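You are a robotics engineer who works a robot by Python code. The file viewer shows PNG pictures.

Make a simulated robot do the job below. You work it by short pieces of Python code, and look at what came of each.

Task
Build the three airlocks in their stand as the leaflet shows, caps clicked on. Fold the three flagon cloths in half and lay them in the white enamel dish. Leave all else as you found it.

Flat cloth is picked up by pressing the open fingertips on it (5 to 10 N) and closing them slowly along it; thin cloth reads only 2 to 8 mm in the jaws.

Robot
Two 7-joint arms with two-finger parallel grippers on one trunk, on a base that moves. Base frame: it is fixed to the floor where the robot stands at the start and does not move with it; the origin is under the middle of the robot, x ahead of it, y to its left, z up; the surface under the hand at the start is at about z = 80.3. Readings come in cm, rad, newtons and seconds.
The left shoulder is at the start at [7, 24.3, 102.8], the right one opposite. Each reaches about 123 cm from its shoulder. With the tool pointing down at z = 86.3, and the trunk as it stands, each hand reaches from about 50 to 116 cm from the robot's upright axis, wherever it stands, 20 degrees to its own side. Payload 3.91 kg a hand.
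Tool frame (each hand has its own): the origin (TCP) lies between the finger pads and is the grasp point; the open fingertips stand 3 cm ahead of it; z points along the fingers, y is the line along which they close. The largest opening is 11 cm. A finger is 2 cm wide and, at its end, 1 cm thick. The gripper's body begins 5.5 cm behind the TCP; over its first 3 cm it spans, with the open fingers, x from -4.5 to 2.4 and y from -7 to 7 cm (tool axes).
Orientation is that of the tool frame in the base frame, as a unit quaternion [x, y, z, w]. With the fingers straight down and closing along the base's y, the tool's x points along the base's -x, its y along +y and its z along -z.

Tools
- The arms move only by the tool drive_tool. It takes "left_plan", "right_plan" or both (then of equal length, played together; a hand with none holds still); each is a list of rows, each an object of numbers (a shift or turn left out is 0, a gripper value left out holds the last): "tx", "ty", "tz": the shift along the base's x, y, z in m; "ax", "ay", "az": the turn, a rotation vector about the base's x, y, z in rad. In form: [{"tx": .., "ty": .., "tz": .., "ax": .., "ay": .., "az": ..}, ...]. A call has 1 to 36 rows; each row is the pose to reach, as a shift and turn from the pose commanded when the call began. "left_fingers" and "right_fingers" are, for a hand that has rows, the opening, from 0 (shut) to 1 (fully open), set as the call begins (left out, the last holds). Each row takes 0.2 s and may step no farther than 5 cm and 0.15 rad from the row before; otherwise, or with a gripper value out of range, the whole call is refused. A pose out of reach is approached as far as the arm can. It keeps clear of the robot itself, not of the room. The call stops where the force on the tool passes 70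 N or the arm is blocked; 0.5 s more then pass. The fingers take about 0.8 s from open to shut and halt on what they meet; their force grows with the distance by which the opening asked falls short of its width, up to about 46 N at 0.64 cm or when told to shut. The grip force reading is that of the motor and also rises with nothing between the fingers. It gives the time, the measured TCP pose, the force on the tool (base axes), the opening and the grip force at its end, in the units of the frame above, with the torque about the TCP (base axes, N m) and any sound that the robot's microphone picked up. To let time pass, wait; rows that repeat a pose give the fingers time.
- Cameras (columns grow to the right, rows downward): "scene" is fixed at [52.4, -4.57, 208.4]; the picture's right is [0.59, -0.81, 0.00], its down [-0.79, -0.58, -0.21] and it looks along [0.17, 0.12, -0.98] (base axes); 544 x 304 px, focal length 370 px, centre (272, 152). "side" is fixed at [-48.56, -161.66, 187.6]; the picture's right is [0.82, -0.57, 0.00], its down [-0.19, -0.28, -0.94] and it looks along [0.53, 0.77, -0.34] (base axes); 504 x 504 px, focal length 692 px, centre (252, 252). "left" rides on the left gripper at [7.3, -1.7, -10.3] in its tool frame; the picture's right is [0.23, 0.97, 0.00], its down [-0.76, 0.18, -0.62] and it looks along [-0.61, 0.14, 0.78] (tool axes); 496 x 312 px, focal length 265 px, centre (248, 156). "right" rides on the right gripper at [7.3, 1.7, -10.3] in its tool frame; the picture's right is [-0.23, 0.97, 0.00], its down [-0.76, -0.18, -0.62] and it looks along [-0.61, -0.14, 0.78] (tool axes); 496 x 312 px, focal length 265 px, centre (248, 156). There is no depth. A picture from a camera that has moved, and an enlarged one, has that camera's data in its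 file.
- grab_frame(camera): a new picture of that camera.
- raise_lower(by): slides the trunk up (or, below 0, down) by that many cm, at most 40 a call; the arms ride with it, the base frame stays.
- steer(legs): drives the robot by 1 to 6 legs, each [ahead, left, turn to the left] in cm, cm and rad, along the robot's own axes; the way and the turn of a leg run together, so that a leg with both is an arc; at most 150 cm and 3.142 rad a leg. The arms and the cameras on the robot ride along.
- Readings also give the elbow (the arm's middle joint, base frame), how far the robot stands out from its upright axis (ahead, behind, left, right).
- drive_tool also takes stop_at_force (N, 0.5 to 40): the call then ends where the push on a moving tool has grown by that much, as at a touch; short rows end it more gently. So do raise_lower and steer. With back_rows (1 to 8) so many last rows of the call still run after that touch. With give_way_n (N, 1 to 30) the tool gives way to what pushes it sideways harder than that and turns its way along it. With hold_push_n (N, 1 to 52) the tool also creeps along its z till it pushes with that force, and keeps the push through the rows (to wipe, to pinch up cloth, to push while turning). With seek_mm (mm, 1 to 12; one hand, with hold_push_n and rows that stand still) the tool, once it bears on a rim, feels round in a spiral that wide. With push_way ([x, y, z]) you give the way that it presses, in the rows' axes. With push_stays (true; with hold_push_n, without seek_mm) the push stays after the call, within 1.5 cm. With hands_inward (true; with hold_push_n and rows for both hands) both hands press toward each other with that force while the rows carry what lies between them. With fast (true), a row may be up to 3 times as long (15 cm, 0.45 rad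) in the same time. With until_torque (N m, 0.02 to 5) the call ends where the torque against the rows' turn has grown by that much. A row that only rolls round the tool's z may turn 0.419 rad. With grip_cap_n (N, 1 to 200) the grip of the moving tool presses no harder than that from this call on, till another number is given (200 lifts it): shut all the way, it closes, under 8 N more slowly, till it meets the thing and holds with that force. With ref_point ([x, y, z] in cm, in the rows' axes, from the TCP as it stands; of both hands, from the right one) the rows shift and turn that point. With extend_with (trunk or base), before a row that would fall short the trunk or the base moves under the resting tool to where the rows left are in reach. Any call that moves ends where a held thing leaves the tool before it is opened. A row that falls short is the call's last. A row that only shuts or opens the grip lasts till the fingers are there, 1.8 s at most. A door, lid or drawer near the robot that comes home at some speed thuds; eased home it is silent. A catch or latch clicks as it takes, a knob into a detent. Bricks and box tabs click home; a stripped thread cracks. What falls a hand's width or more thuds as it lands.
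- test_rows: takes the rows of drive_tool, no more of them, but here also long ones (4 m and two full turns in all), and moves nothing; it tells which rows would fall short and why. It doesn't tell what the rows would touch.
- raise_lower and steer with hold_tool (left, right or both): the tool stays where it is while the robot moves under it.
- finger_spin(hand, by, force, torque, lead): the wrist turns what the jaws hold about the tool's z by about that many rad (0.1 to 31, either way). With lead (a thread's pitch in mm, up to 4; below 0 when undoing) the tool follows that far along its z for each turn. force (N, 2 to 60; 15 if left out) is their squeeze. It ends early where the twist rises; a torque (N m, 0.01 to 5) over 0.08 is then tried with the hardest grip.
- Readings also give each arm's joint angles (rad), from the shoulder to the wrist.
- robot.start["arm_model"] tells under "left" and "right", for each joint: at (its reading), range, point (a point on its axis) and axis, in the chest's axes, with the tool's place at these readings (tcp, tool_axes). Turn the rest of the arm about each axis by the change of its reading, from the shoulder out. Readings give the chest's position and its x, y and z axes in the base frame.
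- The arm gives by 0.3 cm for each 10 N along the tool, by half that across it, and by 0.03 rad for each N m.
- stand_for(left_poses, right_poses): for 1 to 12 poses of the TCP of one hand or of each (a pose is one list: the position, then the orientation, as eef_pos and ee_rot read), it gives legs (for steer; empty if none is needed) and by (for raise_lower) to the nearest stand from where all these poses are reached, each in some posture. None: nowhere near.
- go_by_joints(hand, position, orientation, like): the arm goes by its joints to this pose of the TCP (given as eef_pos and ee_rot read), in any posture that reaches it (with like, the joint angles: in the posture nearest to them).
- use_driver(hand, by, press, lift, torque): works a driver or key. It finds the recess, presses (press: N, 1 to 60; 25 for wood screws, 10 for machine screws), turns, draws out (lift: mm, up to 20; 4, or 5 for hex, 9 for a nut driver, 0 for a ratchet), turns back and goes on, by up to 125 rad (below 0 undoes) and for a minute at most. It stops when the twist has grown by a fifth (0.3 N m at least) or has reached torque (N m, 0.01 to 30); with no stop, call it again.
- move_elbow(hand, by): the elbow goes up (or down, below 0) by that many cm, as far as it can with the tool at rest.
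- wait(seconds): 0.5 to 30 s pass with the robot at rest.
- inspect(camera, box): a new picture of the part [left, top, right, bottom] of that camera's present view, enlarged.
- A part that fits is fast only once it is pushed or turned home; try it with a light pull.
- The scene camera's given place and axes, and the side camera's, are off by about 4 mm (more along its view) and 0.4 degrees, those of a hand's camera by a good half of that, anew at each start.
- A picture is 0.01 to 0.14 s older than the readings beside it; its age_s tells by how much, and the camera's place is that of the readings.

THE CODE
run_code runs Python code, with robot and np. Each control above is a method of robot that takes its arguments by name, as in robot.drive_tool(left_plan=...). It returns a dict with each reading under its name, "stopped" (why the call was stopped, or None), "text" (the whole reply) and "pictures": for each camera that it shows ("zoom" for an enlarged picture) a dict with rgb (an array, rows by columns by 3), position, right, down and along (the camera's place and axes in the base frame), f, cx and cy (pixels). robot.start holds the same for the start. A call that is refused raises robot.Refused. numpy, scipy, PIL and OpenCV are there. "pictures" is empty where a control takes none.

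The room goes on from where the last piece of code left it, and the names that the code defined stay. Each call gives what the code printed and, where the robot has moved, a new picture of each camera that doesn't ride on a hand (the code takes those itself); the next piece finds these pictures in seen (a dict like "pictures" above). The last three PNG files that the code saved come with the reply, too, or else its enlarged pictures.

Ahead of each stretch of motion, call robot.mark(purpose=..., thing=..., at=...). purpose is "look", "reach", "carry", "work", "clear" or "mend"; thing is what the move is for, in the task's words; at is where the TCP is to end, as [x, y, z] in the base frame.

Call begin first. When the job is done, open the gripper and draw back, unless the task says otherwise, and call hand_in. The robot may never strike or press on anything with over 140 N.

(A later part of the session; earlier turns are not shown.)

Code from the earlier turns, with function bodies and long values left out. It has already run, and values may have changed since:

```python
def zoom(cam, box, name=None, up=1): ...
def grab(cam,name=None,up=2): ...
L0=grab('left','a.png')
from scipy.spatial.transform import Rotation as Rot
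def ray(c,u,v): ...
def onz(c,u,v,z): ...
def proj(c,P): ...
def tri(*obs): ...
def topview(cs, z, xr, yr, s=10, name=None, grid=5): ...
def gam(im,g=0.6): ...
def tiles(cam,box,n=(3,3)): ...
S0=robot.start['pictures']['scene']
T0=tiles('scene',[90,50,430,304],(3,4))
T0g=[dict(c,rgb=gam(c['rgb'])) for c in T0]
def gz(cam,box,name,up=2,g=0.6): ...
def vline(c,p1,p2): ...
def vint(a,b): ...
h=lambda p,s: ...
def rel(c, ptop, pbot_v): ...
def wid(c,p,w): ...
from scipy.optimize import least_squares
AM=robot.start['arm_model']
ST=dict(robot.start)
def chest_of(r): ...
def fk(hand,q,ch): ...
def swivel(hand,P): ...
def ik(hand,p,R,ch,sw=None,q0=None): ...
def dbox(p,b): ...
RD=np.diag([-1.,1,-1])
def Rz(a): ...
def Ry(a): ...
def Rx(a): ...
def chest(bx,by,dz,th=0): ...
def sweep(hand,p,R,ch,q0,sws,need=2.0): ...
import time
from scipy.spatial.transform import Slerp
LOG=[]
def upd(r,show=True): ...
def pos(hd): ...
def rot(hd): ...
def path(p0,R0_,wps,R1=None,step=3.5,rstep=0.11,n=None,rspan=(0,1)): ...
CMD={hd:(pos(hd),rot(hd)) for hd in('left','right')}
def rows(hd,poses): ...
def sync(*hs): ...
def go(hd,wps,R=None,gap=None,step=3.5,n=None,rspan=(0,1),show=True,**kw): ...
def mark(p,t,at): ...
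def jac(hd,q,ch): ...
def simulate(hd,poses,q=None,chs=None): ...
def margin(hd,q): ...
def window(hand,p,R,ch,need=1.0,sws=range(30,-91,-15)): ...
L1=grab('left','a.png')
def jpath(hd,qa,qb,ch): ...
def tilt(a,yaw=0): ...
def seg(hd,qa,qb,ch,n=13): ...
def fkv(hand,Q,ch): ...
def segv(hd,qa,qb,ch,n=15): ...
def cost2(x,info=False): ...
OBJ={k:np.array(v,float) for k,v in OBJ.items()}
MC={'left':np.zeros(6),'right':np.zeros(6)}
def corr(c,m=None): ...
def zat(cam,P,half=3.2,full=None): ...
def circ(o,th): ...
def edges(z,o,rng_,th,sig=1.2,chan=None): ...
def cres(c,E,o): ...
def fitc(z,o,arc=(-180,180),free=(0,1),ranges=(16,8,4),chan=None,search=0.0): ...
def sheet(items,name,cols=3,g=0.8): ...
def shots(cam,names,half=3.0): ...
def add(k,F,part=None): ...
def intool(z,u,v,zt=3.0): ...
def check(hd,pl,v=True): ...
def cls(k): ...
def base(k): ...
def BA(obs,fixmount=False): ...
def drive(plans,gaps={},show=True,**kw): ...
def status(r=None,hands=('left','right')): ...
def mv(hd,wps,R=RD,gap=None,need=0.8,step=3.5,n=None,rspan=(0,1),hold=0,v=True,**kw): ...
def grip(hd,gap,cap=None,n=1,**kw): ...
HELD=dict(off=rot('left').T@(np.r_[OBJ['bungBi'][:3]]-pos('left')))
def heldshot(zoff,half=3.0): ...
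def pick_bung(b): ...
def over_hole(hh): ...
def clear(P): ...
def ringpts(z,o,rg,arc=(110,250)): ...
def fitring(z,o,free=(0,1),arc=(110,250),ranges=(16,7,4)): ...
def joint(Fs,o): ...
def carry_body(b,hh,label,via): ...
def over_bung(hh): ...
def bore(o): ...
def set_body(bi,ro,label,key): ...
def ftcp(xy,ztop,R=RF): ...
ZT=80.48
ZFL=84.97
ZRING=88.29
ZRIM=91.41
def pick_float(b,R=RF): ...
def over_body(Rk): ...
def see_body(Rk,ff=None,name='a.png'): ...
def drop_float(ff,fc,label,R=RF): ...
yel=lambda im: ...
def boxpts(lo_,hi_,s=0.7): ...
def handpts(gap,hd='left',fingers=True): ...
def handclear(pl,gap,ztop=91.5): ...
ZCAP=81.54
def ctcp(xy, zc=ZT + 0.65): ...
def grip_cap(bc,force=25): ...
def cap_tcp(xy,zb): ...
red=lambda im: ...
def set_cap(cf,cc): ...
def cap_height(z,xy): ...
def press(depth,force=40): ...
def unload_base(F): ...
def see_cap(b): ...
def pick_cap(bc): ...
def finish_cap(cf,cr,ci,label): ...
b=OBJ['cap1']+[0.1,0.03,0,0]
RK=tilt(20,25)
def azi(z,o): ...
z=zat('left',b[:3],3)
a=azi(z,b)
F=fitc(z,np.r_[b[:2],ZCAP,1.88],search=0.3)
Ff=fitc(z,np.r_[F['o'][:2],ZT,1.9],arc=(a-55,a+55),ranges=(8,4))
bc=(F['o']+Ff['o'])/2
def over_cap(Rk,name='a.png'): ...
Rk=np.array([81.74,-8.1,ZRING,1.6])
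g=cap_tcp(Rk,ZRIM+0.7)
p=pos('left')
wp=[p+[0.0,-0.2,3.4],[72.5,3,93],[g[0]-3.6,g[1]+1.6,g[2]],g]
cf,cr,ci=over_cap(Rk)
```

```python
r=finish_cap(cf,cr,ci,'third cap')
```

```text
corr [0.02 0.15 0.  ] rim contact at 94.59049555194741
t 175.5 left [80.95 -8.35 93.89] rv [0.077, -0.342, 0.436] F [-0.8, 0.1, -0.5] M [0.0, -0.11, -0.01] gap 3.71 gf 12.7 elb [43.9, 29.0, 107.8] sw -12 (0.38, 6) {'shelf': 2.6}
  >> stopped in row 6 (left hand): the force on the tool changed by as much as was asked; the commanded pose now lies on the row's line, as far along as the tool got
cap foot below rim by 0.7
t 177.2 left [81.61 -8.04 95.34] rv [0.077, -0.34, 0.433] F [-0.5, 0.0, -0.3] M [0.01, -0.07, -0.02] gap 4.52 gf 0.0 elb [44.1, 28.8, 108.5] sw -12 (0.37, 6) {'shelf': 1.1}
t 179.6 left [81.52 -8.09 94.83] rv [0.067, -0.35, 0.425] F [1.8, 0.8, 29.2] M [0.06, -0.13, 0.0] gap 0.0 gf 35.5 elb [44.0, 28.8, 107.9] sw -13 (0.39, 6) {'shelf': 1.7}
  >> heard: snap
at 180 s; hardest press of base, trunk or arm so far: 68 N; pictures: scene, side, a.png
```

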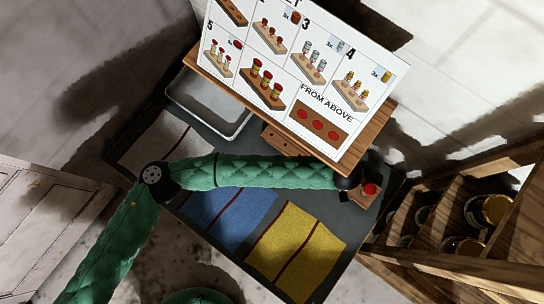

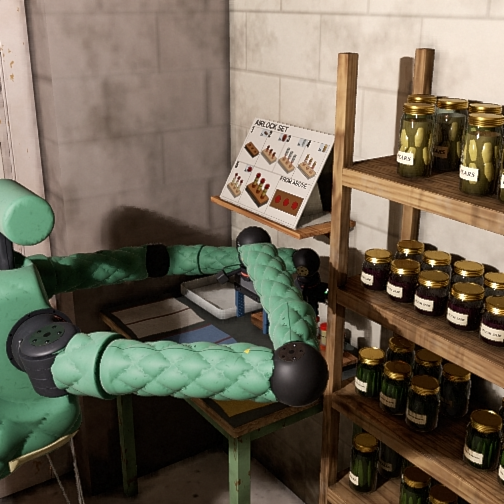

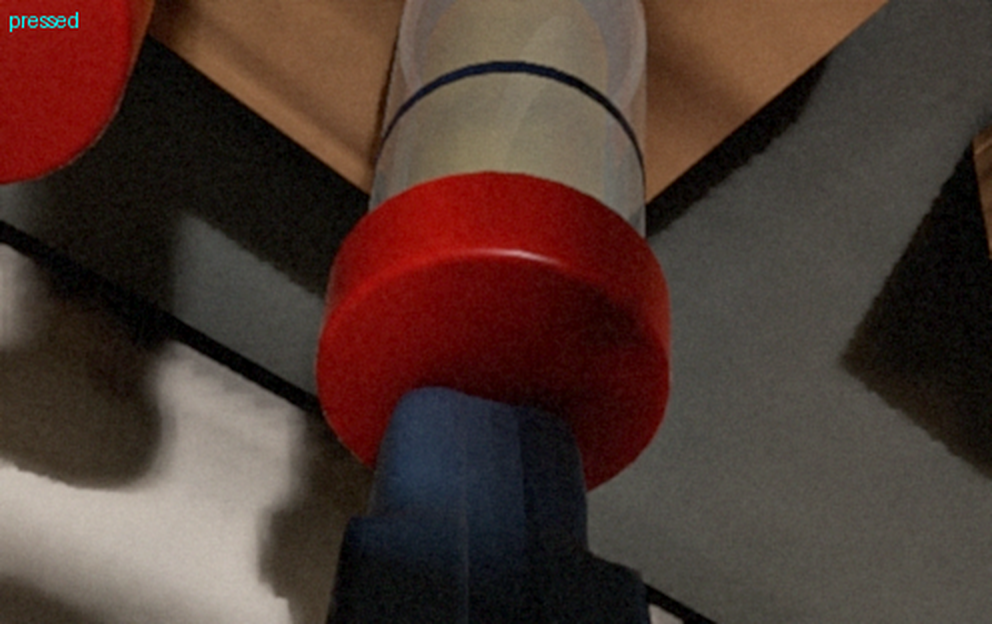

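```python
# scene camera correction from parts measured with the hand camera
obs=[]
for k,zz,rr in(('bungA',83.1,1.57),('bungB',83.1,1.57),('flA',ZFL,1.16),('flB',ZFL,1.16),('cap3',ZCAP,1.88),('cap2',ZCAP,1.88),('h2',83.58,1.5),('h3',83.58,1.5)):
    o=np.r_[OBJ[k][:2],zz,rr]
    for c in T0:
        u,v=proj(c,o[:3]-[0.3,1,0])
        if 30<u<514 and 30<v<274:
            F=fitc(dict(c,cam='x'),o-[0.3,1,0,0],search=0.5);obs.append((c,F['E'],o));print(k,F['o']-o,F['n']);break
Zd=zoom('scene',[150,50,270,150]);
s=least_squares(lambda m:np.r_[m[:3]/0.4,m[3:]/0.007,np.concatenate([cres(corr(c,m),E[::4],o)/0.05 for c,E,o in obs])],np.zeros(6),loss='soft_l1');MC['scene']=s.x;print(s.x[:3],np.degrees(s.x[3:]))
def scenetop(box,z,xr,yr,name,n=(2,3),s=12,g=0.6):
    T=[corr(dict(c,cam='scene',rgb=gam(c['rgb'],g))) for c in tiles('scene',box,n)];return topview(T,z,xr,yr,s,name)
topview([corr(dict(c,cam='scene')) for c in T0g],80.7,(33,70),(-32,60),14,'a.png')
scenetop([150,50,270,150],83.4,(62,90),(20,62),'b.png',(2,2),24)
gz('side',[165,265,265,335],'c.png',2,0.7);
```

```text
bungA [-0.03 -1.17  0.    0.  ] 71
bungB [-0.06 -1.25  0.    0.  ] 72
flB [-0.05 -1.16  0.    0.  ] 61
cap3 [-0.09 -1.15  0.    0.  ] 61
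cap2 [-0.06 -1.1   0.    0.  ] 47
h3 [ 0.05 -1.33  0.    0.  ] 69
[0.14 0.04 0.89] [ 0.3  -0.44 -0.04]
at 180 s; hardest press of base, trunk or arm so far: 68 N; pictures: a.png, b.png, c.png
```

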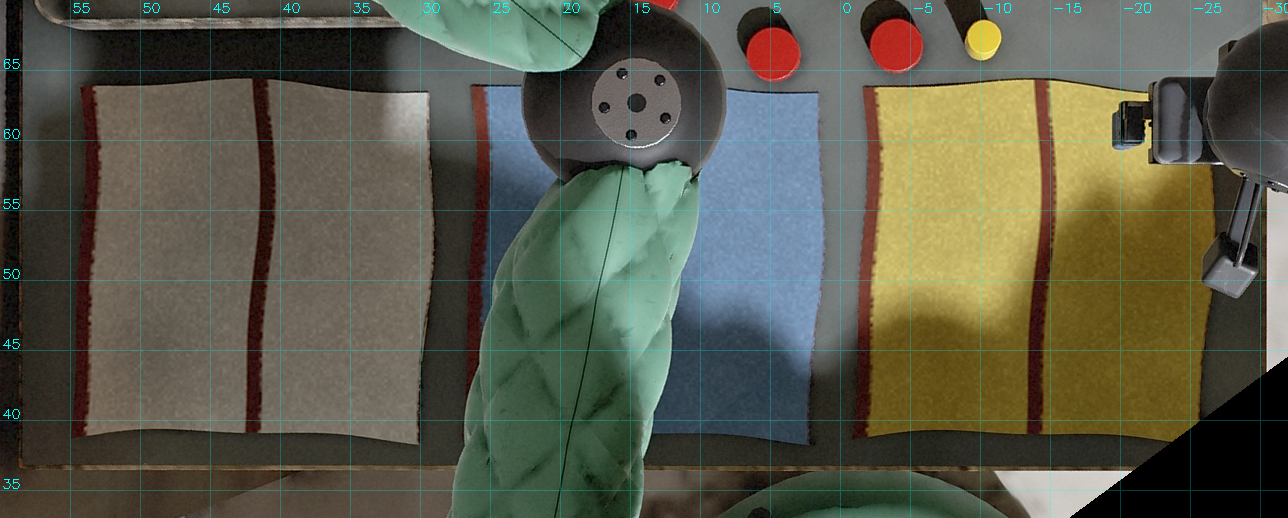

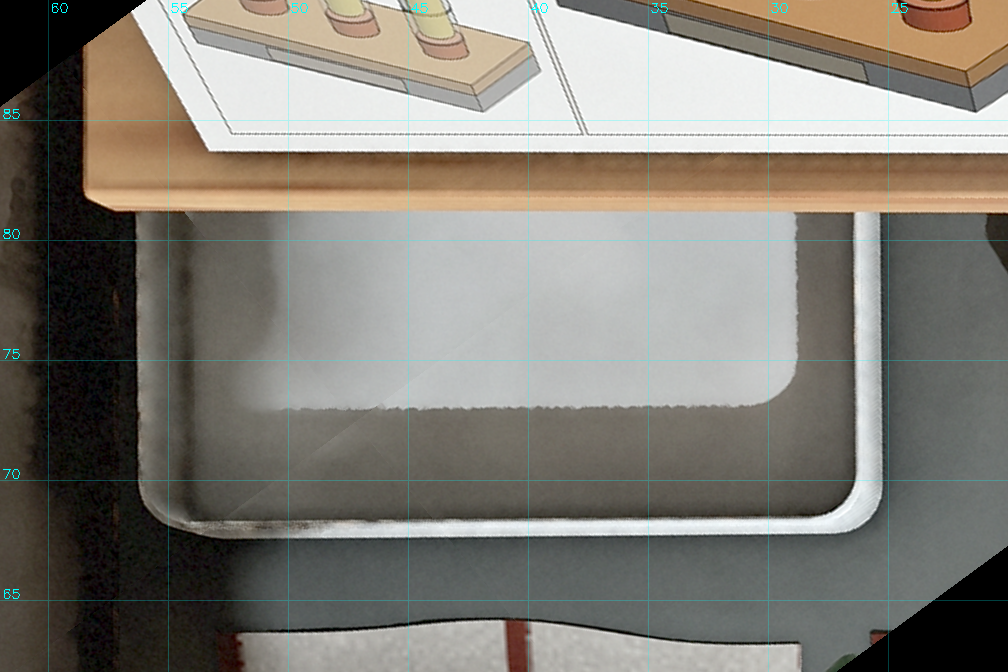

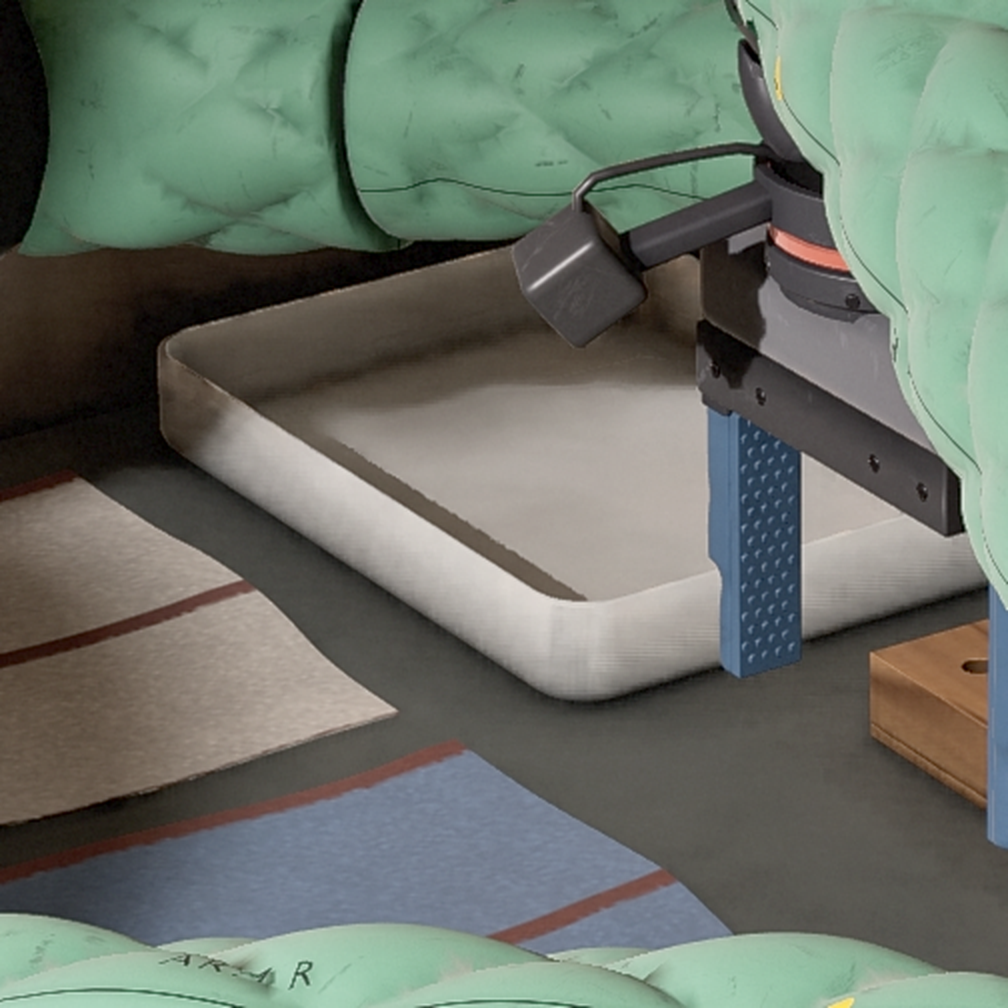

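```python
L0c=corr(dict(L0,cam='left'));L1c=corr(dict(L1,cam='left'));Sc=corr(dict(S0,cam='scene'))
for zz in(83.4,84.2,85):
    print(zz,'far',onz(L0c,100/2,90/2,zz),'left',onz(L0c,588/2,20/2,zz),'| left',onz(L1c,620/2,255/2,zz),'near',onz(L1c,450/2,48/2,zz),'right',onz(L1c,45/2,220/2,zz))
RY=Rz(np.pi/2)@RD
D=9.5
def kp(hd):
    s=1 if hd=='left' else -1
    return {'Y':[51.4,-14.2+s*D,83.7],'G':[51.4,41.6+s*D,83.7],'Ghi':[55,41.6+s*D,96],'rim':[72,41+s*D,94.8],'far':[85,41+s*D,85.5],'farhi':[83,41+s*D,92]}
def window2(hand,p,R,ch,sws=range(15,-106,-15),need=1.2):
    q0={'right':np.array([1.3,0.7,-1.6,1.3,-1.8,1.5,-0.6]),'left':np.array([1.3,0.6,-1.6,1.3,1.7,-1.5,2.5])}[hand];s=''
    for sw,ok,k,c,q in sweep(hand,p,R,ch,q0,sws):
        m=margin(hand,q)
        s+=('.' if not ok else (k[0] if k!='wallL' else 'W') if c<need else str(m[1]) if m[0]<0.3 else 'O' if c>=2.5 else 'o')
    return s
print('swivel 15..-105');t0=time.time()
for cfg in [(-4,8,44,0),(-4,4,44,0.2),(-6,-2,36,0.3),(-4,-8,25,0.45),(-8,-12,12,0.6)]:
    ch=chest(*cfg);print(cfg)
    for hd in('left','right'): print('   ',hd,{k:window2(hd,p,RY,ch) for k,p in kp(hd).items()})
print(time.time()-t0)
```

```text
83.4 far [90.11 34.13 83.4 ] left [82.06 56.1  83.4 ] | left [76.59 56.29 83.4 ] near [68.16 45.06 83.4 ] right [81.37 25.17 83.4 ]
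84.2 far [89.77 34.62 84.2 ] left [81.96 55.95 84.2 ] | left [76.16 55.96 84.2 ] near [67.99 45.09 84.2 ] right [80.79 25.81 84.2 ]
85 far [89.42 35.12 85.  ] left [81.86 55.79 85.  ] | left [75.73 55.64 85.  ] near [67.82 45.12 85.  ] right [80.22 26.45 85.  ]
swivel 15..-105
(-4, 8, 44, 0)
    left {'Y': '...776662', 'G': 'dddWW6666', 'Ghi': 'dddWW6...', 'rim': 'WWWWWW666', 'far': 'WWWWWOOOO', 'farhi': 'WWWWW6666'}
    right {'Y': 'OOOO55...', 'G': '....75...', 'Ghi': '....765..', 'rim': 'ssssss...', 'far': 'ss2222...', 'farhi': 'ssss22...'}
(-4, 4, 44, 0.2)
    left {'Y': '..7776662', 'G': 'ddWWW6666', 'Ghi': 'ddWWW6...', 'rim': 'WWWWW6666', 'far': 'WWWWOOOOO', 'farhi': 'WWWWWO666'}
    right {'Y': '7OOO55...', 'G': '....75...', 'Ghi': '....765..', 'rim': 'ssssss...', 'far': 'ssoOO5...', 'farhi': 'sssso5...'}
(-6, -2, 36, 0.3)
    left {'Y': '..7766666', 'G': 'WWWW66666', 'Ghi': 'WWWWW....', 'rim': 'WWWWW6666', 'far': 'OOOOOOOOO', 'farhi': 'WWWoOO666'}
    right {'Y': '77OO66...', 'G': '.....7...', 'Ghi': '.........', 'rim': 'sssssss..', 'far': 'ssOOO5...', 'farhi': 'sssoo5...'}
(-4, -8, 25, 0.45)
    left {'Y': '.7766....', 'G': 'WWWW6....', 'Ghi': 'WWWW.....', 'rim': 'WWWW66...', 'far': 'OOOOOOOO2', 'farhi': 'OOOO66666'}
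    right {'Y': '.........', 'G': 's777.....', 'Ghi': '7777.....', 'rim': '.........', 'far': '.........', 'farhi': '.........'}
(-8, -12, 12, 0.6)
    left {'Y': '7776.....', 'G': 'WWW66....', 'Ghi': 'WWWW.....', 'rim': 'OOO66....', 'far': '.........', 'farhi': '.........'}
    right {'Y': '.........', 'G': '7777.....', 'Ghi': '7776.....', 'rim': '.........', 'far': '.........', 'farhi': '.........'}
9.142041206359863
at 180 s; hardest press of base, trunk or arm so far: 68 N; pictures: none, as the robot has not moved
```

```python
def jacv(hd,q,ch):
    Q=np.tile(q,(8,1));Q[1:]+=1e-5*np.eye(7);T,R,P=fkv(hd,Q,ch)
    J=np.zeros((6,7));J[:3]=(T[1:]-T[0]).T/1e-5;W=R[1:]@R[0].T
    J[3:]=np.stack([W[:,2,1],W[:,0,2],W[:,1,0]])/1e-5;return T[0],R[0],P[0],J
def simulate(hd,poses,q=None,chs=None):
    q=np.array(ST[hd+'_joint angles'] if q is None else q,float);lo,hi=np.array(AM[hd]['range']).T;out=[]
    for i,(p,R) in enumerate(poses):
        ch=chest_of(ST) if chs is None else chs[i] if isinstance(chs,list) else chs
        for it in range(10):
            t,Rr,P,J=jacv(hd,q,ch);e=np.r_[p-t,Rot.from_matrix(R@Rr.T).as_rotvec()]
            if abs(e[:3]).max()<0.03 and abs(e[3:]).max()<1e-3: break
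            dq=np.linalg.pinv(J)@e;bad=(q+dq<lo+.02)|(q+dq>hi-.02)
            if bad.any(): J[:,bad]=0;dq=np.linalg.pinv(J,1e-4)@e
            q=q+dq*min(1,0.15/max(abs(dq).max(),1e-9))
        out.append((q.copy(),np.degrees(swivel(hd,P)),P[3],clear(P),P))
    return out
D=10.8;YD=41.0;YC={'G':41.6,'B':13.75,'Y':-14.2}
def RH(hd,tl=0): return Ry(-np.radians(tl))@Rz(np.pi/2*(1 if hd=='left' else -1))@RD
def tip(hd,x,yc,z,tl=0):
    R=RH(hd,tl);return np.array([x,yc+(D if hd=='left' else -D),z])-3*R[:,2],R
def seq(hd,order='GBY'):
    K=[]
    for c in order:
        y=YC[c];K+=[(51.4,y,85,0),(51.4,y,80.7,0),(52,y,88,5),(56,y+(YD-y)*0.25,95,20),(62,YD,96,30),(70,YD,95.6,30),(87.3,YD,92.5,30),(75,YD,82.5,30),(70,YD,89,25)]
    P=[tip(hd,*k) for k in K];out=[P[0]]
    for a,b in zip(P[:-1],P[1:]):
        n=max(1,int(np.linalg.norm(b[0]-a[0])/6)+1);sl=Slerp([0,1],Rot.from_matrix([a[1],b[1]]))
        out+=[(a[0]+(b[0]-a[0])*(i+1)/n,sl((i+1)/n).as_matrix()) for i in range(n)]
    return out
Q0={'right':np.array([1.0,0.5,-1.3,1.3,-2.0,1.5,-0.4]),'left':np.array([0.5,0.3,-0.3,1.5,0.4,-1.6,1.8])}
def trial(hd,cfg,sw,order='GBY',v=False):
    ch=chest(*cfg);S=seq(hd,order);q,e=ik(hd,*S[0],ch,np.radians(sw),Q0[hd]);o=simulate(hd,S,q,ch)
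    cl={k:min(x[3][k] for x in o) for k in o[0][3]};ks=sorted(cl,key=cl.get)[:2]
    if v:
        for s_,x in zip(S,o): print(s_[0],x[0],round(x[1]),x[2],margin(hd,x[0]),min(x[3].items(),key=lambda t:t[1]))
    return round(e,1),min(margin(hd,x[0]) for x in o),{k:cl[k] for k in ks}
t0=time.time()
for cfg in [(-8,0,45,0.35),(-10,4,45,0.25),(-12,8,45,0.15),(-12,0,42,0.35)]:
    print(cfg)
    for sw in(-60,-75,-90): print('   L',sw,trial('left',cfg,sw))
    for sw in(-15,-35): print('   R',sw,trial('right',cfg,sw))
print(time.time()-t0)
```

```text
(-8, 0, 45, 0.35)
   L -60 (np.float64(0.0), (-0.2, 6), {'wallL': -4.5, 'shelf': 9.8})
   L -75 (np.float64(0.0), (-0.44, 2), {'wallL': -5.8, 'table': 4.3})
   L -90 (np.float64(0.0), (-0.64, 6), {'wallL': -5.8, 'shelf': 0.9})
   R -15 (np.float64(0.0), (0.29, 4), {'shelf': -3.5, 'leaflet': -1.8})
   R -35 (np.float64(0.0), (0.09, 5), {'shelf': -3.2, 'leaflet': -1.6})
(-10, 4, 45, 0.25)
   L -60 (np.float64(0.0), (-0.02, 2), {'wallL': -5.8, 'door': -5.8})
   L -75 (np.float64(0.0), (-0.64, 5), {'wallL': -4.7, 'table': -4.6})
   L -90 (np.float64(0.0), (-1.73, 5), {'wallL': -5.8, 'door': -5.8})
   R -15 (np.float64(0.0), (0.27, 5), {'shelf': -2.0, 'leaflet': -0.3})
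   R -35 (np.float64(0.0), (0.08, 5), {'shelf': -3.9, 'leaflet': -2.5})
(-12, 8, 45, 0.15)
   L -60 (np.float64(0.0), (-0.52, 6), {'wallL': -4.5, 'table': 5.2})
   L -75 (np.float64(0.0), (-0.34, 2), {'wallL': -5.8, 'door': -5.8})
   L -90 (np.float64(0.0), (-0.82, 6), {'wallL': -5.8, 'door': -5.8})
   R -15 (np.float64(0.0), (-0.13, 5), {'shelf': -3.6, 'leaflet': -2.0})
   R -35 (np.float64(0.0), (0.02, 5), {'shelf': -2.1, 'leaflet': -0.4})
(-12, 0, 42, 0.35)
   L -60 (np.float64(0.0), (-2.45, 7), {'wallL': -5.5, 'door': -0.2})
   L -75 (np.float64(0.0), (-0.3, 6), {'wallL': -4.8, 'table': 8.2})
   L -90 (np.float64(0.0), (-0.19, 7), {'wallL': -5.4, 'door': -2.8})
   R -15 (np.float64(0.0), (-0.47, 3), {'shelf': -4.8, 'leaflet': -4.8})
   R -35 (np.float64(0.0), (-0.06, 5), {'shelf': -2.3, 'leaflet': -0.7})
5.008596658706665
at 180 s; hardest press of base, trunk or arm so far: 68 N; pictures: none, as the robot has not moved
```

```python
print(trial('left',(-8,0,45,0.35),-70,'G',True))
print(trial('right',(-8,0,45,0.35),-25,'G',True))
```

```text
[51.4 52.4 88. ] [ 0.27  0.26 -0.2   1.62  0.3  -1.83  1.43] -70 [ 2.64 43.53 98.2 ] (0.17, 6) ('wallL', 5.0)
[51.4 52.4 83.7] [ 0.26  0.28 -0.25  1.55  0.32 -1.74  1.47] -67 [ 1.89 44.36 98.33] (0.26, 6) ('wallL', 4.9)
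[51.57 52.4  87.34] [ 0.26  0.27 -0.21  1.63  0.32 -1.77  1.47] -69 [ 1.74 43.99 98.16] (0.23, 6) ('wallL', 5.0)
[51.74 52.4  90.99] [ 0.26  0.25 -0.17  1.69  0.3  -1.81  1.43] -71 [ 2.02 43.28 97.96] (0.2, 6) ('wallL', 5.0)
[53.36 52.33 94.4 ] [ 0.26  0.16 -0.07  1.74  0.24 -1.81  1.24] -78 [ 3.78 39.56 97.21] (0.2, 6) ('wallL', 4.8)
[54.97 52.25 97.82] [ 0.3   0.01  0.1   1.75  0.15 -1.88  0.87] -90 [ 8.34 33.29 97.23] (0.13, 6) ('wallL', 3.4)
[60.5 51.8 98.6] [ 0.48 -0.21  0.38  1.57  0.03 -1.98  0.31] -108 [ 18.82  27.49 101.6 ] (0.02, 6) ('wallL', -1.1)
[64.5 51.8 98.4] [ 0.82 -0.44  0.91  1.34 -0.6  -1.98 -0.38] -144 [ 33.45  19.26 115.19] (-0.04, 2) ('wallL', -3.4)
[68.5 51.8 98.2] [ 1.34 -0.14  2.16  0.51 -1.84 -1.98 -0.9 ] 146 [ 41.58  38.61 134.98] (0.02, 6) ('wallL', -4.6)
[74.27 51.8  97.16] [ 1.18 -0.07  1.4   0.28 -0.94 -1.98 -1.54] -169 [ 38.82  39.07 127.18] (0.02, 6) ('wallL', -4.6)
[80.03 51.8  96.13] [ 1.15 -0.07  0.95  0.28 -0.5  -1.98 -1.54] -144 [ 38.12  41.98 127.71] (0.02, 6) ('wallL', -4.6)
[85.8 51.8 95.1] [ 1.15 -0.07  0.95  0.28 -0.39 -1.98 -1.54] -144 [ 38.19  42.   127.9 ] (0.02, 6) ('wallL', -4.6)
[81.7  51.8  91.76] [ 1.12 -0.07  0.95  0.28 -0.47 -1.98 -1.54] -144 [ 37.5   41.75 126.12] (0.02, 6) ('wallL', -4.5)
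[77.6  51.8  88.43] [ 1.08 -0.07  0.95  0.28 -0.55 -1.98 -1.54] -144 [ 36.7   41.45 124.27] (0.02, 6) ('wallL', -4.5)
[73.5 51.8 85.1] [ 1.04 -0.07  0.95  0.28 -0.62 -1.98 -1.54] -144 [ 35.79  41.12 122.35] (0.02, 6) ('wallL', -4.5)
[71.12 51.8  88.41] [ 1.03 -0.07  0.8   0.28 -0.58 -1.98 -1.54] -135 [ 35.91  40.79 122.38] (0.02, 6) ('wallL', -4.2)
[68.73 51.8  91.72] [ 1.03 -0.07  0.8   0.28 -0.61 -1.98 -1.54] -135 [ 35.91  40.79 122.38] (0.02, 6) ('wallL', -4.2)
(np.float64(0.0), (-0.04, 2), {'wallL': -4.6, 'wallB': 8.8})
[51.4 30.8 88. ] [ 0.87  0.29 -1.42  1.55 -2.24  1.5   0.02] -25 [ 49.59 -17.62 114.1 ] (0.51, 6) ('rack', 16.7)
[51.4 30.8 83.7] [ 0.83  0.28 -1.43  1.49 -2.27  1.44  0.01] -25 [ 48.28 -17.14 112.55] (0.56, 6) ('rack', 18.0)
[51.57 30.8  87.34] [ 0.86  0.29 -1.44  1.56 -2.29  1.49  0.03] -25 [ 49.45 -17.57 113.92] (0.52, 6) ('rack', 16.8)
[51.74 30.8  90.99] [ 0.89  0.3  -1.43  1.62 -2.3   1.54  0.06] -24 [ 50.49 -17.85 115.25] (0.47, 6) ('rack', 15.9)
[53.36 30.73 94.4 ] [ 0.94  0.31 -1.45  1.68 -2.39  1.58  0.11] -23 [ 51.84 -17.96 117.11] (0.43, 6) ('rack', 14.9)
[54.97 30.65 97.82] [ 0.98  0.32 -1.47  1.72 -2.49  1.63  0.14] -21 [ 52.98 -17.95 118.83] (0.37, 5) ('shelf', 13.9)
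[60.5 30.2 98.6] [ 1.    0.33 -1.47  1.68 -2.6   1.6   0.14] -19 [ 53.68 -18.35 119.94] (0.26, 5) ('shelf', 12.9)
[64.5 30.2 98.4] [ 1.02  0.34 -1.47  1.61 -2.58  1.55  0.09] -18 [ 54.25 -18.3  120.92] (0.28, 5) ('shelf', 11.9)
[68.5 30.2 98.2] [ 1.04  0.33 -1.46  1.53 -2.56  1.49  0.04] -17 [ 54.77 -17.97 121.87] (0.3, 5) ('shelf', 8.6)
[74.27 30.2  97.16] [ 1.07  0.31 -1.46  1.39 -2.51  1.41 -0.03] -15 [ 55.29 -16.69 122.98] (0.35, 5) ('shelf', 3.5)
[80.03 30.2  96.13] [ 1.1   0.28 -1.46  1.23 -2.47  1.32 -0.11] -14 [ 55.61 -14.66 124.  ] (0.39, 5) ('shelf', 0.5)
[85.8 30.2 95.1] [ 1.12  0.23 -1.46  1.04 -2.42  1.23 -0.2 ] -13 [ 55.62 -11.57 124.95] (0.44, 5) ('shelf', -1.5)
[81.7  30.2  91.76] [ 1.07  0.25 -1.49  1.14 -2.53  1.22 -0.14] -13 [ 54.64 -13.56 122.38] (0.33, 5) ('shelf', 3.6)
[77.6  30.2  88.43] [ 1.02  0.26 -1.5   1.2  -2.59  1.24 -0.08] -14 [ 53.4  -14.3  120.03] (0.27, 5) ('shelf', 7.9)
[73.5 30.2 85.1] [ 0.96  0.26 -1.51  1.23 -2.65  1.25 -0.02] -15 [ 51.97 -14.73 117.7 ] (0.22, 5) ('shelf', 11.9)
[71.12 30.2  88.41] [ 0.98  0.29 -1.51  1.35 -2.64  1.33 -0.02] -15 [ 52.7  -16.17 118.59] (0.22, 5) ('shelf', 11.7)
[68.73 30.2  91.72] [ 1.    0.31 -1.5   1.44 -2.59  1.4  -0.01] -16 [ 53.45 -17.16 119.65] (0.28, 5) ('shelf', 11.1)
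(np.float64(0.0), (0.22, 5), {'shelf': -1.5, 'leaflet': 0.1})
at 180 s; hardest press of base, trunk or arm so far: 68 N; pictures: none, as the robot has not moved
```

```python
def jacv(hd,q,ch):
    Q=np.tile(q,(8,1));Q[1:]+=1e-5*np.eye(7);T,R,P=fkv(hd,Q,ch)
    J=np.zeros((6,7));J[:3]=(T[1:]-T[0]).T/1e-5;W=R[1:]@np.linalg.inv(R[0])
    J[3:]=np.stack([W[:,2,1]-W[:,1,2],W[:,0,2]-W[:,2,0],W[:,1,0]-W[:,0,1]])/2e-5;return T[0],R[0],P[0],J
print(trial('left',(-8,0,45,0.35),-70,'G',True))
for cfg in [(-8,0,45,0.35),(-10,4,45,0.25),(-12,8,45,0.15),(-14,0,45,0.35),(-14,-4,36,0.4)]:
    print(cfg)
    for sw in(-50,-62,-75,-90): print('   L',sw,trial('left',cfg,sw,'G'),trial('left',cfg,sw))
    for sw in(-25,-40): print('   R',sw,trial('right',cfg,sw,'G'),trial('right',cfg,sw))
```

```text
[51.4 52.4 88. ] [ 0.27  0.26 -0.2   1.62  0.3  -1.83  1.43] -70 [ 2.64 43.53 98.2 ] (0.17, 6) ('wallL', 5.0)
[51.4 52.4 83.7] [ 0.26  0.25 -0.21  1.56  0.28 -1.75  1.42] -70 [ 2.12 42.93 97.86] (0.25, 6) ('wallL', 5.0)
[51.57 52.4  87.34] [ 0.25  0.25 -0.2   1.63  0.3  -1.78  1.43] -70 [ 1.91 43.24 97.93] (0.23, 6) ('wallL', 5.0)
[51.74 52.4  90.99] [ 0.26  0.26 -0.18  1.69  0.31 -1.81  1.44] -71 [ 1.95 43.55 98.05] (0.2, 6) ('wallL', 5.0)
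[53.36 52.33 94.4 ] [ 0.26  0.25 -0.15  1.75  0.32 -1.74  1.43] -72 [ 1.98 43.25 97.94] (0.26, 6) ('wallL', 5.0)
[54.97 52.25 97.82] [ 0.26  0.24 -0.13  1.81  0.34 -1.67  1.43] -73 [ 2.18 42.87 97.86] (0.33, 6) ('wallL', 5.1)
[60.5 51.8 98.6] [ 0.29  0.2  -0.13  1.75  0.33 -1.48  1.41] -75 [ 4.46 41.42 97.95] (0.52, 6) ('wallL', 5.6)
[64.5 51.8 98.4] [ 0.35  0.18 -0.14  1.66  0.31 -1.46  1.41] -76 [ 8.   41.35 99.04] (0.55, 6) ('wallL', 5.6)
[68.5 51.8 98.2] [ 0.42  0.15 -0.16  1.56  0.3  -1.43  1.4 ] -77 [ 11.5   41.22 100.4 ] (0.56, 2) ('wallL', 5.6)
[74.27 51.8  97.16] [ 0.51  0.12 -0.18  1.39  0.29 -1.36  1.39] -78 [ 16.39  40.88 102.75] (0.52, 2) ('wallL', 5.6)
[80.03 51.8  96.13] [ 0.62  0.08 -0.2   1.2   0.27 -1.27  1.38] -79 [ 21.42  40.47 105.87] (0.48, 2) ('wallL', 5.6)
[85.8 51.8 95.1] [ 0.74  0.04 -0.21  0.96  0.27 -1.17  1.36] -80 [ 26.8   39.99 110.22] (0.44, 2) ('wallL', 5.6)
[81.7  51.8  91.76] [ 0.64  0.06 -0.2   1.07  0.27 -1.17  1.36] -79 [ 22.72  39.93 106.66] (0.47, 2) ('wallL', 5.6)
[77.6  51.8  88.43] [ 0.55  0.09 -0.2   1.15  0.28 -1.16  1.35] -79 [ 18.63  39.79 103.73] (0.49, 2) ('wallL', 5.6)
[73.5 51.8 85.1] [ 0.46  0.11 -0.19  1.22  0.28 -1.14  1.35] -78 [ 14.56  39.58 101.33] (0.51, 2) ('wallL', 5.6)
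[71.12 51.8  88.41] [ 0.44  0.13 -0.19  1.33  0.28 -1.27  1.37] -77 [ 13.05  40.2  100.77] (0.53, 2) ('wallL', 5.6)
[68.73 51.8  91.72] [ 0.42  0.15 -0.19  1.44  0.28 -1.39  1.39] -76 [ 11.88  40.89 100.46] (0.55, 2) ('wallL', 5.6)
(np.float64(0.0), (0.17, 6), {'wallL': 5.0, 'shelf': 8.8})
(-8, 0, 45, 0.35)
   L -50 (np.float64(0.0), (0.29, 6), {'wallL': 2.4, 'shelf': 9.2}) (np.float64(0.0), (0.15, 6), {'wallL': 2.4, 'shelf': 9.2})
   L -62 (np.float64(0.0), (0.21, 6), {'wallL': 5.0, 'shelf': 9.0}) (np.float64(0.0), (0.12, 6), {'wallL': 5.0, 'shelf': 9.0})
   L -75 (np.float64(0.0), (0.16, 6), {'wallL': 5.0, 'shelf': 8.7}) (np.float64(0.0), (0.06, 2), {'wallL': 5.0, 'shelf': 8.7})
   L -90 (np.float64(0.0), (0.14, 6), {'wallL': 5.0, 'shelf': 8.1}) (np.float64(0.0), (0.02, 2), {'wallL': 5.0, 'shelf': 8.1})
   R -25 (np.float64(0.0), (0.23, 5), {'shelf': -0.6, 'leaflet': 1.1}) (np.float64(0.0), (0.18, 5), {'shelf': -0.6, 'leaflet': 1.1})
   R -40 (np.float64(0.0), (0.07, 5), {'shelf': 1.1, 'leaflet': 2.7}) (np.float64(0.0), (0.02, 5), {'shelf': 1.1, 'leaflet': 2.7})
(-10, 4, 45, 0.25)
   L -50 (np.float64(0.0), (0.28, 6), {'wallL': 0.5, 'shelf': 9.3}) (np.float64(0.0), (0.15, 6), {'wallL': 0.4, 'shelf': 9.3})
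   L -62 (np.float64(0.0), (0.2, 6), {'wallL': 4.2, 'shelf': 9.3}) (np.float64(0.0), (0.12, 6), {'wallL': 4.2, 'shelf': 9.3})
   L -75 (np.float64(0.0), (0.15, 6), {'wallL': 5.0, 'shelf': 9.0}) (np.float64(0.0), (0.05, 2), {'wallL': 5.0, 'shelf': 9.0})
   L -90 (np.float64(0.0), (0.12, 6), {'wallL': 5.0, 'shelf': 8.5}) (np.float64(0.0), (0.02, 2), {'wallL': 5.0, 'shelf': 8.5})
   R -25 (np.float64(0.0), (0.24, 5), {'shelf': 0.0, 'leaflet': 1.7}) (np.float64(0.0), (0.19, 5), {'shelf': 0.0, 'leaflet': 1.7})
   R -40 (np.float64(0.0), (0.08, 5), {'shelf': 1.4, 'leaflet': 2.9}) (np.float64(0.0), (0.03, 5), {'shelf': 1.4, 'leaflet': 2.9})
(-12, 8, 45, 0.15)
   L -50 (np.float64(0.0), (0.27, 6), {'wallL': -1.2, 'door': 8.0}) (np.float64(0.0), (0.15, 6), {'wallL': -1.9, 'door': 7.7})
   L -62 (np.float64(0.0), (0.19, 6), {'wallL': 2.6, 'shelf': 9.3}) (np.float64(0.0), (0.11, 6), {'wallL': 2.5, 'shelf': 9.3})
   L -75 (np.float64(0.0), (0.14, 6), {'wallL': 5.0, 'shelf': 9.3}) (np.float64(0.0), (0.05, 2), {'wallL': 5.0, 'shelf': 9.3})
   L -90 (np.float64(0.0), (0.12, 6), {'wallL': 5.0, 'shelf': 8.8}) (np.float64(0.0), (0.02, 2), {'wallL': 5.0, 'shelf': 8.8})
   R -25 (np.float64(0.0), (0.24, 5), {'shelf': 0.5, 'leaflet': 2.0}) (np.float64(0.0), (0.2, 5), {'shelf': 0.5, 'leaflet': 2.0})
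   R -40 (np.float64(0.0), (0.09, 5), {'shelf': 1.5, 'leaflet': 3.0}) (np.float64(0.0), (0.04, 5), {'shelf': 1.5, 'leaflet': 3.0})
(-14, 0, 45, 0.35)
   L -50 (np.float64(0.0), (0.32, 6), {'wallL': 2.5, 'shelf': 8.6}) (np.float64(0.0), (0.2, 6), {'wallL': 2.5, 'shelf': 8.6})
   L -62 (np.float64(0.0), (0.25, 6), {'wallL': 5.0, 'shelf': 8.4}) (np.float64(0.0), (0.15, 2), {'wallL': 5.0, 'shelf': 8.4})
   L -75 (np.float64(0.0), (0.2, 6), {'wallL': 5.0, 'shelf': 8.1}) (np.float64(0.0), (0.03, 2), {'wallL': 5.0, 'shelf': 8.1})
   L -90 (np.float64(0.0), (0.18, 6), {'wallL': 5.0, 'shelf': 7.7}) (np.float64(0.0), (0.05, 2), {'wallL': 5.0, 'shelf': 7.7})
   R -25 (np.float64(0.0), (0.26, 5), {'shelf': 0.2, 'leaflet': 1.8}) (np.float64(0.0), (0.2, 5), {'shelf': 0.2, 'leaflet': 1.8})
   R -40 (np.float64(0.0), (0.09, 5), {'shelf': 1.2, 'leaflet': 2.8}) (np.float64(0.0), (0.04, 5), {'shelf': 1.2, 'leaflet': 2.8})
(-14, -4, 36, 0.4)
   L -50 (np.float64(0.0), (0.2, 6), {'wallL': 3.2, 'shelf': 8.8}) (np.float64(0.0), (0.04, 6), {'wallL': 3.2, 'shelf': 8.8})
   L -62 (np.float64(0.0), (0.12, 6), {'wallL': 5.0, 'shelf': 8.6}) (np.float64(0.0), (0.04, 6), {'wallL': 4.9, 'shelf': 8.6})
   L -75 (np.float64(0.0), (0.06, 6), {'wallL': 5.0, 'shelf': 8.3}) (np.float64(0.0), (0.03, 6), {'wallL': 5.0, 'shelf': 8.3})
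   L -90 (np.float64(0.0), (0.04, 6), {'wallL': 5.0, 'shelf': 7.9}) (np.float64(0.0), (0.02, 2), {'wallL': 5.0, 'shelf': 7.7})
   R -25 (np.float64(0.0), (0.32, 5), {'shelf': 1.1, 'leaflet': 2.6}) (np.float64(0.0), (0.27, 5), {'shelf': 1.1, 'leaflet': 2.6})
   R -40 (np.float64(0.0), (0.15, 5), {'shelf': 2.2, 'leaflet': 3.6}) (np.float64(0.0), (0.11, 5), {'shelf': 2.2, 'leaflet': 3.6})
at 180 s; hardest press of base, trunk or arm so far: 68 N; pictures: none, as the robot has not moved
```

```python
def simulate(hd,poses,q=None,chs=None,T=None):
    T=TPOL if T is None else T
    q=np.array(ST[hd+'_joint angles'] if q is None else q,float);lo,hi=np.array(AM[hd]['range']).T;out=[]
    for i,(p,R) in enumerate(poses):
        ch=chest_of(ST) if chs is None else chs[i] if isinstance(chs,list) else chs
        for it in range(25):
            t,Rr,P,J=jacv(hd,q,ch);e=np.r_[p-t,Rot.from_matrix(R@Rr.T).as_rotvec()]
            v=np.maximum(T-(q-lo),0)-np.maximum(T-(hi-q),0);dn=np.zeros(7)
            if v.any():
                n=np.linalg.svd(J)[2][-1];a=v!=0;dn=n*np.clip((n@v)/(n[a]@n[a]+0.02),-0.08,0.08)
            if abs(e[:3]).max()<0.03 and abs(e[3:]).max()<1e-3 and abs(dn).max()<3e-3: break
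            dq=np.linalg.pinv(J)@e
            q=np.clip(q+dq*min(1,0.15/max(abs(dq).max(),1e-9))+dn,lo,hi)
        out.append((q.copy(),np.degrees(swivel(hd,P)),P[3],clear(P),P,np.linalg.norm(e[:3])))
    return out
la=[l for l in LOG if l['time_s']==16.4][0]
pl=path(np.array(la['left_eef_pos']),Rot.from_quat(la['left_ee_rot']).as_matrix(),[[58,5,136],[62,-3,105]],RD,rspan=(0,0.9))
for T in(0,0.2,0.25,0.3,0.35,0.4,0.5):
    o=simulate('left',pl,la['left_joint angles'],chest_of(la),T)[-1];print(T,o[0],round(o[1],1),o[2])
print('seen: [2.002 0.463 -1.95 1.71 1.923 -1.349 1.143] 23 [37 40.3 134.2]')
```

```text
0 [ 2.14  0.39 -2.15  1.71  2.07 -1.21  1.07] 34.2 [ 34.99  37.18 140.52]
0.2 [ 2.07  0.43 -2.05  1.71  2.   -1.28  1.1 ] 28.6 [ 35.94  38.81 137.53]
0.25 [ 2.04  0.45 -2.    1.71  1.96 -1.31  1.12] 25.8 [ 36.4   39.53 135.94]
0.3 [ 2.    0.46 -1.95  1.71  1.93 -1.35  1.13] 23.0 [ 36.85  40.18 134.3 ]
0.35 [ 1.97  0.47 -1.91  1.71  1.9  -1.38  1.15] 20.3 [ 37.24  40.71 132.73]
0.4 [ 1.95  0.47 -1.89  1.71  1.89 -1.39  1.15] 19.5 [ 37.36  40.86 132.24]
0.5 [ 1.95  0.48 -1.88  1.71  1.88 -1.4   1.15] 19.0 [ 37.43  40.95 131.95]
seen: [2.002 0.463 -1.95 1.71 1.923 -1.349 1.143] 23 [37 40.3 134.2]
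at 180 s; hardest press of base, trunk or arm so far: 68 N; pictures: none, as the robot has not moved
```

```python
TPOL=0.3
def seq(hd,order='GBY',TL=33):
    K=[]
    for c in order:
        y=YC[c];K+=[(51.4,y,84,6),(51.4,y,80.7,0),(52,y,87,14),(56,y+(YD-y)*0.25,95,28),(62,YD,96,TL),(70,YD,95.6,TL),(86.3,YD,92.5,TL),(74.3,YD,82.5,TL),(70,YD,89,TL)]
    P=[tip(hd,*k) for k in K];out=[P[0]]
    for a,b in zip(P[:-1],P[1:]):
        n=max(1,int(np.linalg.norm(b[0]-a[0])/7)+1);sl=Slerp([0,1],Rot.from_matrix([a[1],b[1]]))
        out+=[(a[0]+(b[0]-a[0])*(i+1)/n,sl((i+1)/n).as_matrix()) for i in range(n)]
    return out
def trial(hd,cfg,sw,order='GBY',v=False):
    ch=chest(*cfg);S=seq(hd,order);q,e=ik(hd,*S[0],ch,np.radians(sw),Q0[hd]);o=simulate(hd,S,q,ch)
    cl={k:min(x[3][k] for x in o) for k in o[0][3]};ks=sorted(cl,key=cl.get)[:2]
    if v:
        for s_,x in zip(S,o): print(s_[0],x[0],round(x[1]),x[2],margin(hd,x[0]),min(x[3].items(),key=lambda t:t[1]))
    return round(float(max(x[5] for x in o)),1),min(margin(hd,x[0]) for x in o),{k:cl[k] for k in ks}
t0=time.time()
for cfg in [(-8,0,45,0.35),(-12,-3,45,0.4),(-14,0,45,0.35),(-14,-4,42,0.45),(-10,-8,42,0.5),(-16,4,44,0.3),(-16,-5,45,0.5)]:
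    print(cfg)
    print('   L',trial('left',cfg,-60,'G'),trial('left',cfg,-60,'GB'),trial('left',cfg,-60))
    print('   R',trial('right',cfg,-30,'G'),trial('right',cfg,-30))
print(time.time()-t0)
```

```text
(-8, 0, 45, 0.35)
   L (0.0, (0.3, 6), {'wallL': 5.0, 'shelf': 9.8}) (0.0, (0.3, 6), {'wallL': -0.5, 'door': 9.3}) (0.0, (0.3, 6), {'wallL': -4.3, 'door': 3.2})
   R (0.0, (0.3, 5), {'shelf': -0.5, 'leaflet': 1.2}) (0.0, (0.18, 5), {'shelf': -2.5, 'leaflet': -0.9})
(-12, -3, 45, 0.4)
   L (0.0, (0.34, 6), {'wallL': 5.0, 'shelf': 9.2}) (0.0, (0.3, 6), {'wallL': 3.2, 'shelf': 9.2}) (0.0, (0.3, 6), {'wallL': 0.5, 'shelf': 9.2})
   R (0.0, (0.3, 5), {'shelf': 0.4, 'leaflet': 2.1}) (0.0, (0.24, 5), {'shelf': -1.5, 'leaflet': 0.2})
(-14, 0, 45, 0.35)
   L (0.0, (0.33, 6), {'wallL': 5.0, 'shelf': 9.4}) (0.0, (0.3, 6), {'wallL': 1.8, 'shelf': 9.4}) (0.0, (0.3, 2), {'wallL': -0.4, 'door': 9.3})
   R (0.0, (0.3, 5), {'shelf': 0.8, 'leaflet': 2.5}) (0.0, (0.26, 5), {'shelf': -0.8, 'leaflet': 0.9})
(-14, -4, 42, 0.45)
   L (0.0, (0.32, 6), {'wallL': 5.0, 'shelf': 8.9}) (0.0, (0.3, 6), {'wallL': 2.6, 'shelf': 8.9}) (0.0, (0.3, 6), {'wallL': 0.4, 'shelf': 8.9})
   R (0.0, (0.3, 5), {'shelf': 1.1, 'leaflet': 2.8}) (0.0, (0.29, 5), {'shelf': -1.0, 'leaflet': 0.7})
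(-10, -8, 42, 0.5)
   L (0.0, (0.31, 6), {'wallL': 5.0, 'shelf': 8.9}) (0.0, (0.3, 6), {'wallL': 3.9, 'shelf': 8.9}) (0.0, (0.3, 6), {'wallL': 0.9, 'shelf': 8.9})
   R (0.0, (0.3, 5), {'shelf': 0.3, 'leaflet': 2.0}) (0.0, (0.23, 4), {'shelf': -2.3, 'rack': -1.0})
(-16, 4, 44, 0.3)
   L (0.0, (0.31, 6), {'wallL': 3.8, 'shelf': 9.7}) (0.0, (0.3, 6), {'wallL': -0.8, 'door': 8.7}) (0.0, (0.3, 2), {'wallL': -4.0, 'door': 3.2})
   R (0.0, (0.3, 5), {'shelf': 1.2, 'leaflet': 2.9}) (0.0, (0.29, 5), {'shelf': 0.1, 'leaflet': 1.8})
(-16, -5, 45, 0.5)
   L (3.1, (0.17, 4), {'wallL': 2.5, 'shelf': 7.2}) (3.5, (0.17, 4), {'wallL': -0.3, 'shelf': 7.2}) (3.5, (0.17, 4), {'wallL': -2.4, 'door': 5.9})
   R (0.0, (0.3, 5), {'shelf': 0.9, 'leaflet': 2.5}) (0.0, (0.27, 5), {'shelf': -0.9, 'leaflet': 0.8})
2.171008348464966
at 180 s; hardest press of base, trunk or arm so far: 68 N; pictures: none, as the robot has not moved
```

```python
def keys(c,TL=42):
    y=YC[c];return [(51.4,y,84,6),(51.4,y,80.7,0),(52,y,87,14),(56,y+(YD-y)*0.25,95,28),(62,YD,96,33),(70,YD,95.6,36),(85.5,YD,92.3,TL),(74.3,YD,82.5,26),(70,YD,89,26)]
def seq(hd,order='GBY',TL=42):
    K=sum([keys(c,TL) for c in order],[])
    P=[tip(hd,*k) for k in K];out=[P[0]]
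    for a,b in zip(P[:-1],P[1:]):
        n=max(1,int(np.linalg.norm(b[0]-a[0])/7)+1);sl=Slerp([0,1],Rot.from_matrix([a[1],b[1]]))
        out+=[(a[0]+(b[0]-a[0])*(i+1)/n,sl((i+1)/n).as_matrix()) for i in range(n)]
    return out
res_=[];t0=time.time()
for bx in(-16,-12,-8):
  for by in(-12,-7,-2):
    for th in(0.3,0.42,0.54):
      for dz in(38,45):
        cfg=(bx,by,dz,th);a=trial('left',cfg,-60);b_=trial('right',cfg,-30)
        if a[0]<0.2 and b_[0]<0.2: res_.append((min(min(a[2].values()),min(b_[2].values())),cfg,a[1:],b_[1:]))
res_.sort(key=lambda t:-t[0])
for x in res_[:12]: print(x)
print(time.time()-t0)
```

```text
(4.8, (-16, -12, 45, 0.3), ((0.3, 6), {'wallL': 4.8, 'shelf': 11.0}), ((0.13, 2), {'shelf': 5.2, 'leaflet': 6.9}))
(4.5, (-16, -12, 45, 0.42), ((0.18, 4), {'wallL': 5.0, 'shelf': 10.3}), ((0.3, 5), {'shelf': 4.5, 'leaflet': 6.2}))
(3.6, (-16, -7, 45, 0.42), ((0.3, 2), {'wallL': 4.2, 'shelf': 11.1}), ((0.3, 5), {'shelf': 3.6, 'leaflet': 5.2}))
(2.9, (-12, -12, 45, 0.3), ((0.3, 6), {'wallL': 2.9, 'shelf': 11.3}), ((0.28, 2), {'shelf': 4.7, 'leaflet': 6.3}))
(2.8, (-16, -7, 45, 0.3), ((0.3, 6), {'wallL': 2.8, 'shelf': 11.4}), ((0.3, 5), {'shelf': 4.7, 'leaflet': 6.4}))
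(2.7, (-12, -12, 45, 0.42), ((0.3, 6), {'wallL': 4.5, 'shelf': 11.2}), ((0.3, 5), {'rack': 2.7, 'shelf': 3.1}))
(2.4, (-16, -12, 38, 0.42), ((0.3, 6), {'wallL': 2.4, 'shelf': 11.3}), ((0.3, 5), {'shelf': 5.0, 'leaflet': 6.7}))
(2.4, (-12, -12, 38, 0.54), ((0.3, 6), {'wallL': 2.4, 'shelf': 11.3}), ((0.23, 4), {'rack': 2.9, 'shelf': 3.6}))
(2.0, (-12, -7, 45, 0.42), ((0.3, 6), {'wallL': 2.4, 'shelf': 11.4}), ((0.27, 5), {'shelf': 2.0, 'rack': 2.3}))
(1.2, (-16, -2, 45, 0.3), ((0.3, 6), {'wallL': 1.2, 'shelf': 11.6}), ((0.3, 5), {'shelf': 4.0, 'leaflet': 5.7}))
(1.2, (-8, -12, 45, 0.3), ((0.3, 6), {'wallL': 1.3, 'shelf': 11.4}), ((0.3, 5), {'rack': 1.2, 'shelf': 3.0}))
(1.1, (-16, -12, 38, 0.3), ((0.3, 6), {'wallL': 1.1, 'shelf': 11.5}), ((0.28, 2), {'shelf': 5.4, 'leaflet': 7.0}))
11.552878379821777
at 180 s; hardest press of base, trunk or arm so far: 68 N; pictures: none, as the robot has not moved
```

```python
def report(o,lab=''):
    cl={k:min(x[3][k] for x in o) for k in o[0][3]};ks=sorted(cl,key=cl.get)[:2]
    return '%s err %.1f m %s %s end sw %.0f elb %s'%(lab,max(x[5] for x in o),min(margin(lab[:5].strip(),x[0]) for x in o),{k:cl[k] for k in ks},o[-1][1],o[-1][2])
unload_base(29.2);p=pos('left');TH=0.38
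RL1=Rz(-TH)@RH('left',15);RR1=Rz(-TH)@RH('right',15)
PL=path(*CMD['left'],[p+[0,0,0.55],p+[-3.5,0.6,0.5],[68,0,94],[60,9,93]],RL1,n=22,rspan=(0.25,1))
PR=path(*CMD['right'],[[57,-17,94]],RR1,n=22)
c0=chest_of(ST);b0=np.array([*ST['robot x, y, heading'][:2],0]);UP=33
for hd,pl,sw in(('left',PL,-60),('right',PR,None),('right',PR,-30)):
    o=simulate(hd,pl);print(report(o,hd+' rows'));q=o[-1][0]
    chs=[(c0[0]+[0,0,z],c0[1]) for z in np.linspace(0,UP,12)];o=simulate(hd,[pl[-1]]*12,q,chs);print(report(o,hd+' raise'));q=o[-1][0];ch=chs[-1]
    if sw is not None:
        q,e=ik(hd,*pl[-1],ch,np.radians(sw),q);print('   elbow ->',fk(hd,q,ch)[2][3],margin(hd,q))
    cl=[]
    for s in np.linspace(0,1,8):
        ch2=(b0+[0,-3*s,0]+Rz(TH*s)@(ch[0]-b0),Rz(TH*s)@ch[1]);t,R,P=fk(hd,q,ch2);cl.append(min(clear(P).items(),key=lambda t:t[1]))
    print('   turn',min(cl,key=lambda t:t[1]),t)
    S=seq(hd);S=path(t,R,[S[0][0]],S[0][1],step=6)+S;o=simulate(hd,S,q,ch2);print(report(o,hd+' cloths'))
print(handclear(PL[2:],0.2,91.75))
print(robot.test_rows(left_plan=rows('left',PL),right_plan=rows('right',PR))['text'])
```

```text
left rows err 0.0 m (0.3, 6) {'shelf': 1.8, 'wallL': 2.7} end sw -20 elb [31.05 52.15 99.26]
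left raise err 0.0 m (0.35, 6) {'wallL': 2.5, 'table': 13.9} end sw -17 elb [ 25.33  49.86 119.23]
   elbow -> [ 12.64  34.64 100.52] (0.39, 6)
   turn ('shelf', 14.4) [49.44 33.28 93.  ]
left cloths err 0.0 m (0.3, 6) {'wallL': 4.9, 'shelf': 11.2} end sw -48 elb [  9.98  46.05 111.82]
right rows err 0.0 m (0.31, 6) {'rack': 14.2, 'shelf': 15.7} end sw 6 elb [ 35.02 -60.61 117.81]
right raise err 0.0 m (0.5, 6) {'rack': 14.2, 'shelf': 15.7} end sw 9 elb [ 35.93 -56.24 134.12]
   turn ('rack', 8.9) [56.3   8.02 94.  ]
right cloths err 0.0 m (0.31, 5) {'shelf': 3.9, 'leaflet': 5.6} end sw 1 elb [ 47.91 -13.39 128.21]
right rows err 0.0 m (0.31, 6) {'rack': 14.2, 'shelf': 15.7} end sw 6 elb [ 35.02 -60.61 117.81]
right raise err 0.0 m (0.5, 6) {'rack': 14.2, 'shelf': 15.7} end sw 9 elb [ 35.93 -56.24 134.12]
   elbow -> [ 23.52 -54.6  112.56] (0.33, 5)
   turn ('shelf', 15.0) [56.3   8.02 94.  ]
right cloths err 0.0 m (0.3, 5) {'shelf': 4.4, 'leaflet': 6.1} end sw -3 elb [ 47.35 -13.9  126.54]
{'wall': 8.6, 'rackB': 8.9, 'stand': 8.3, 'R1': 0.5, 'R2': 4.0, 'R3': 8.7}
every row is in reach
at 180 s; hardest press of base, trunk or arm so far: 68 N; pictures: scene, side
```

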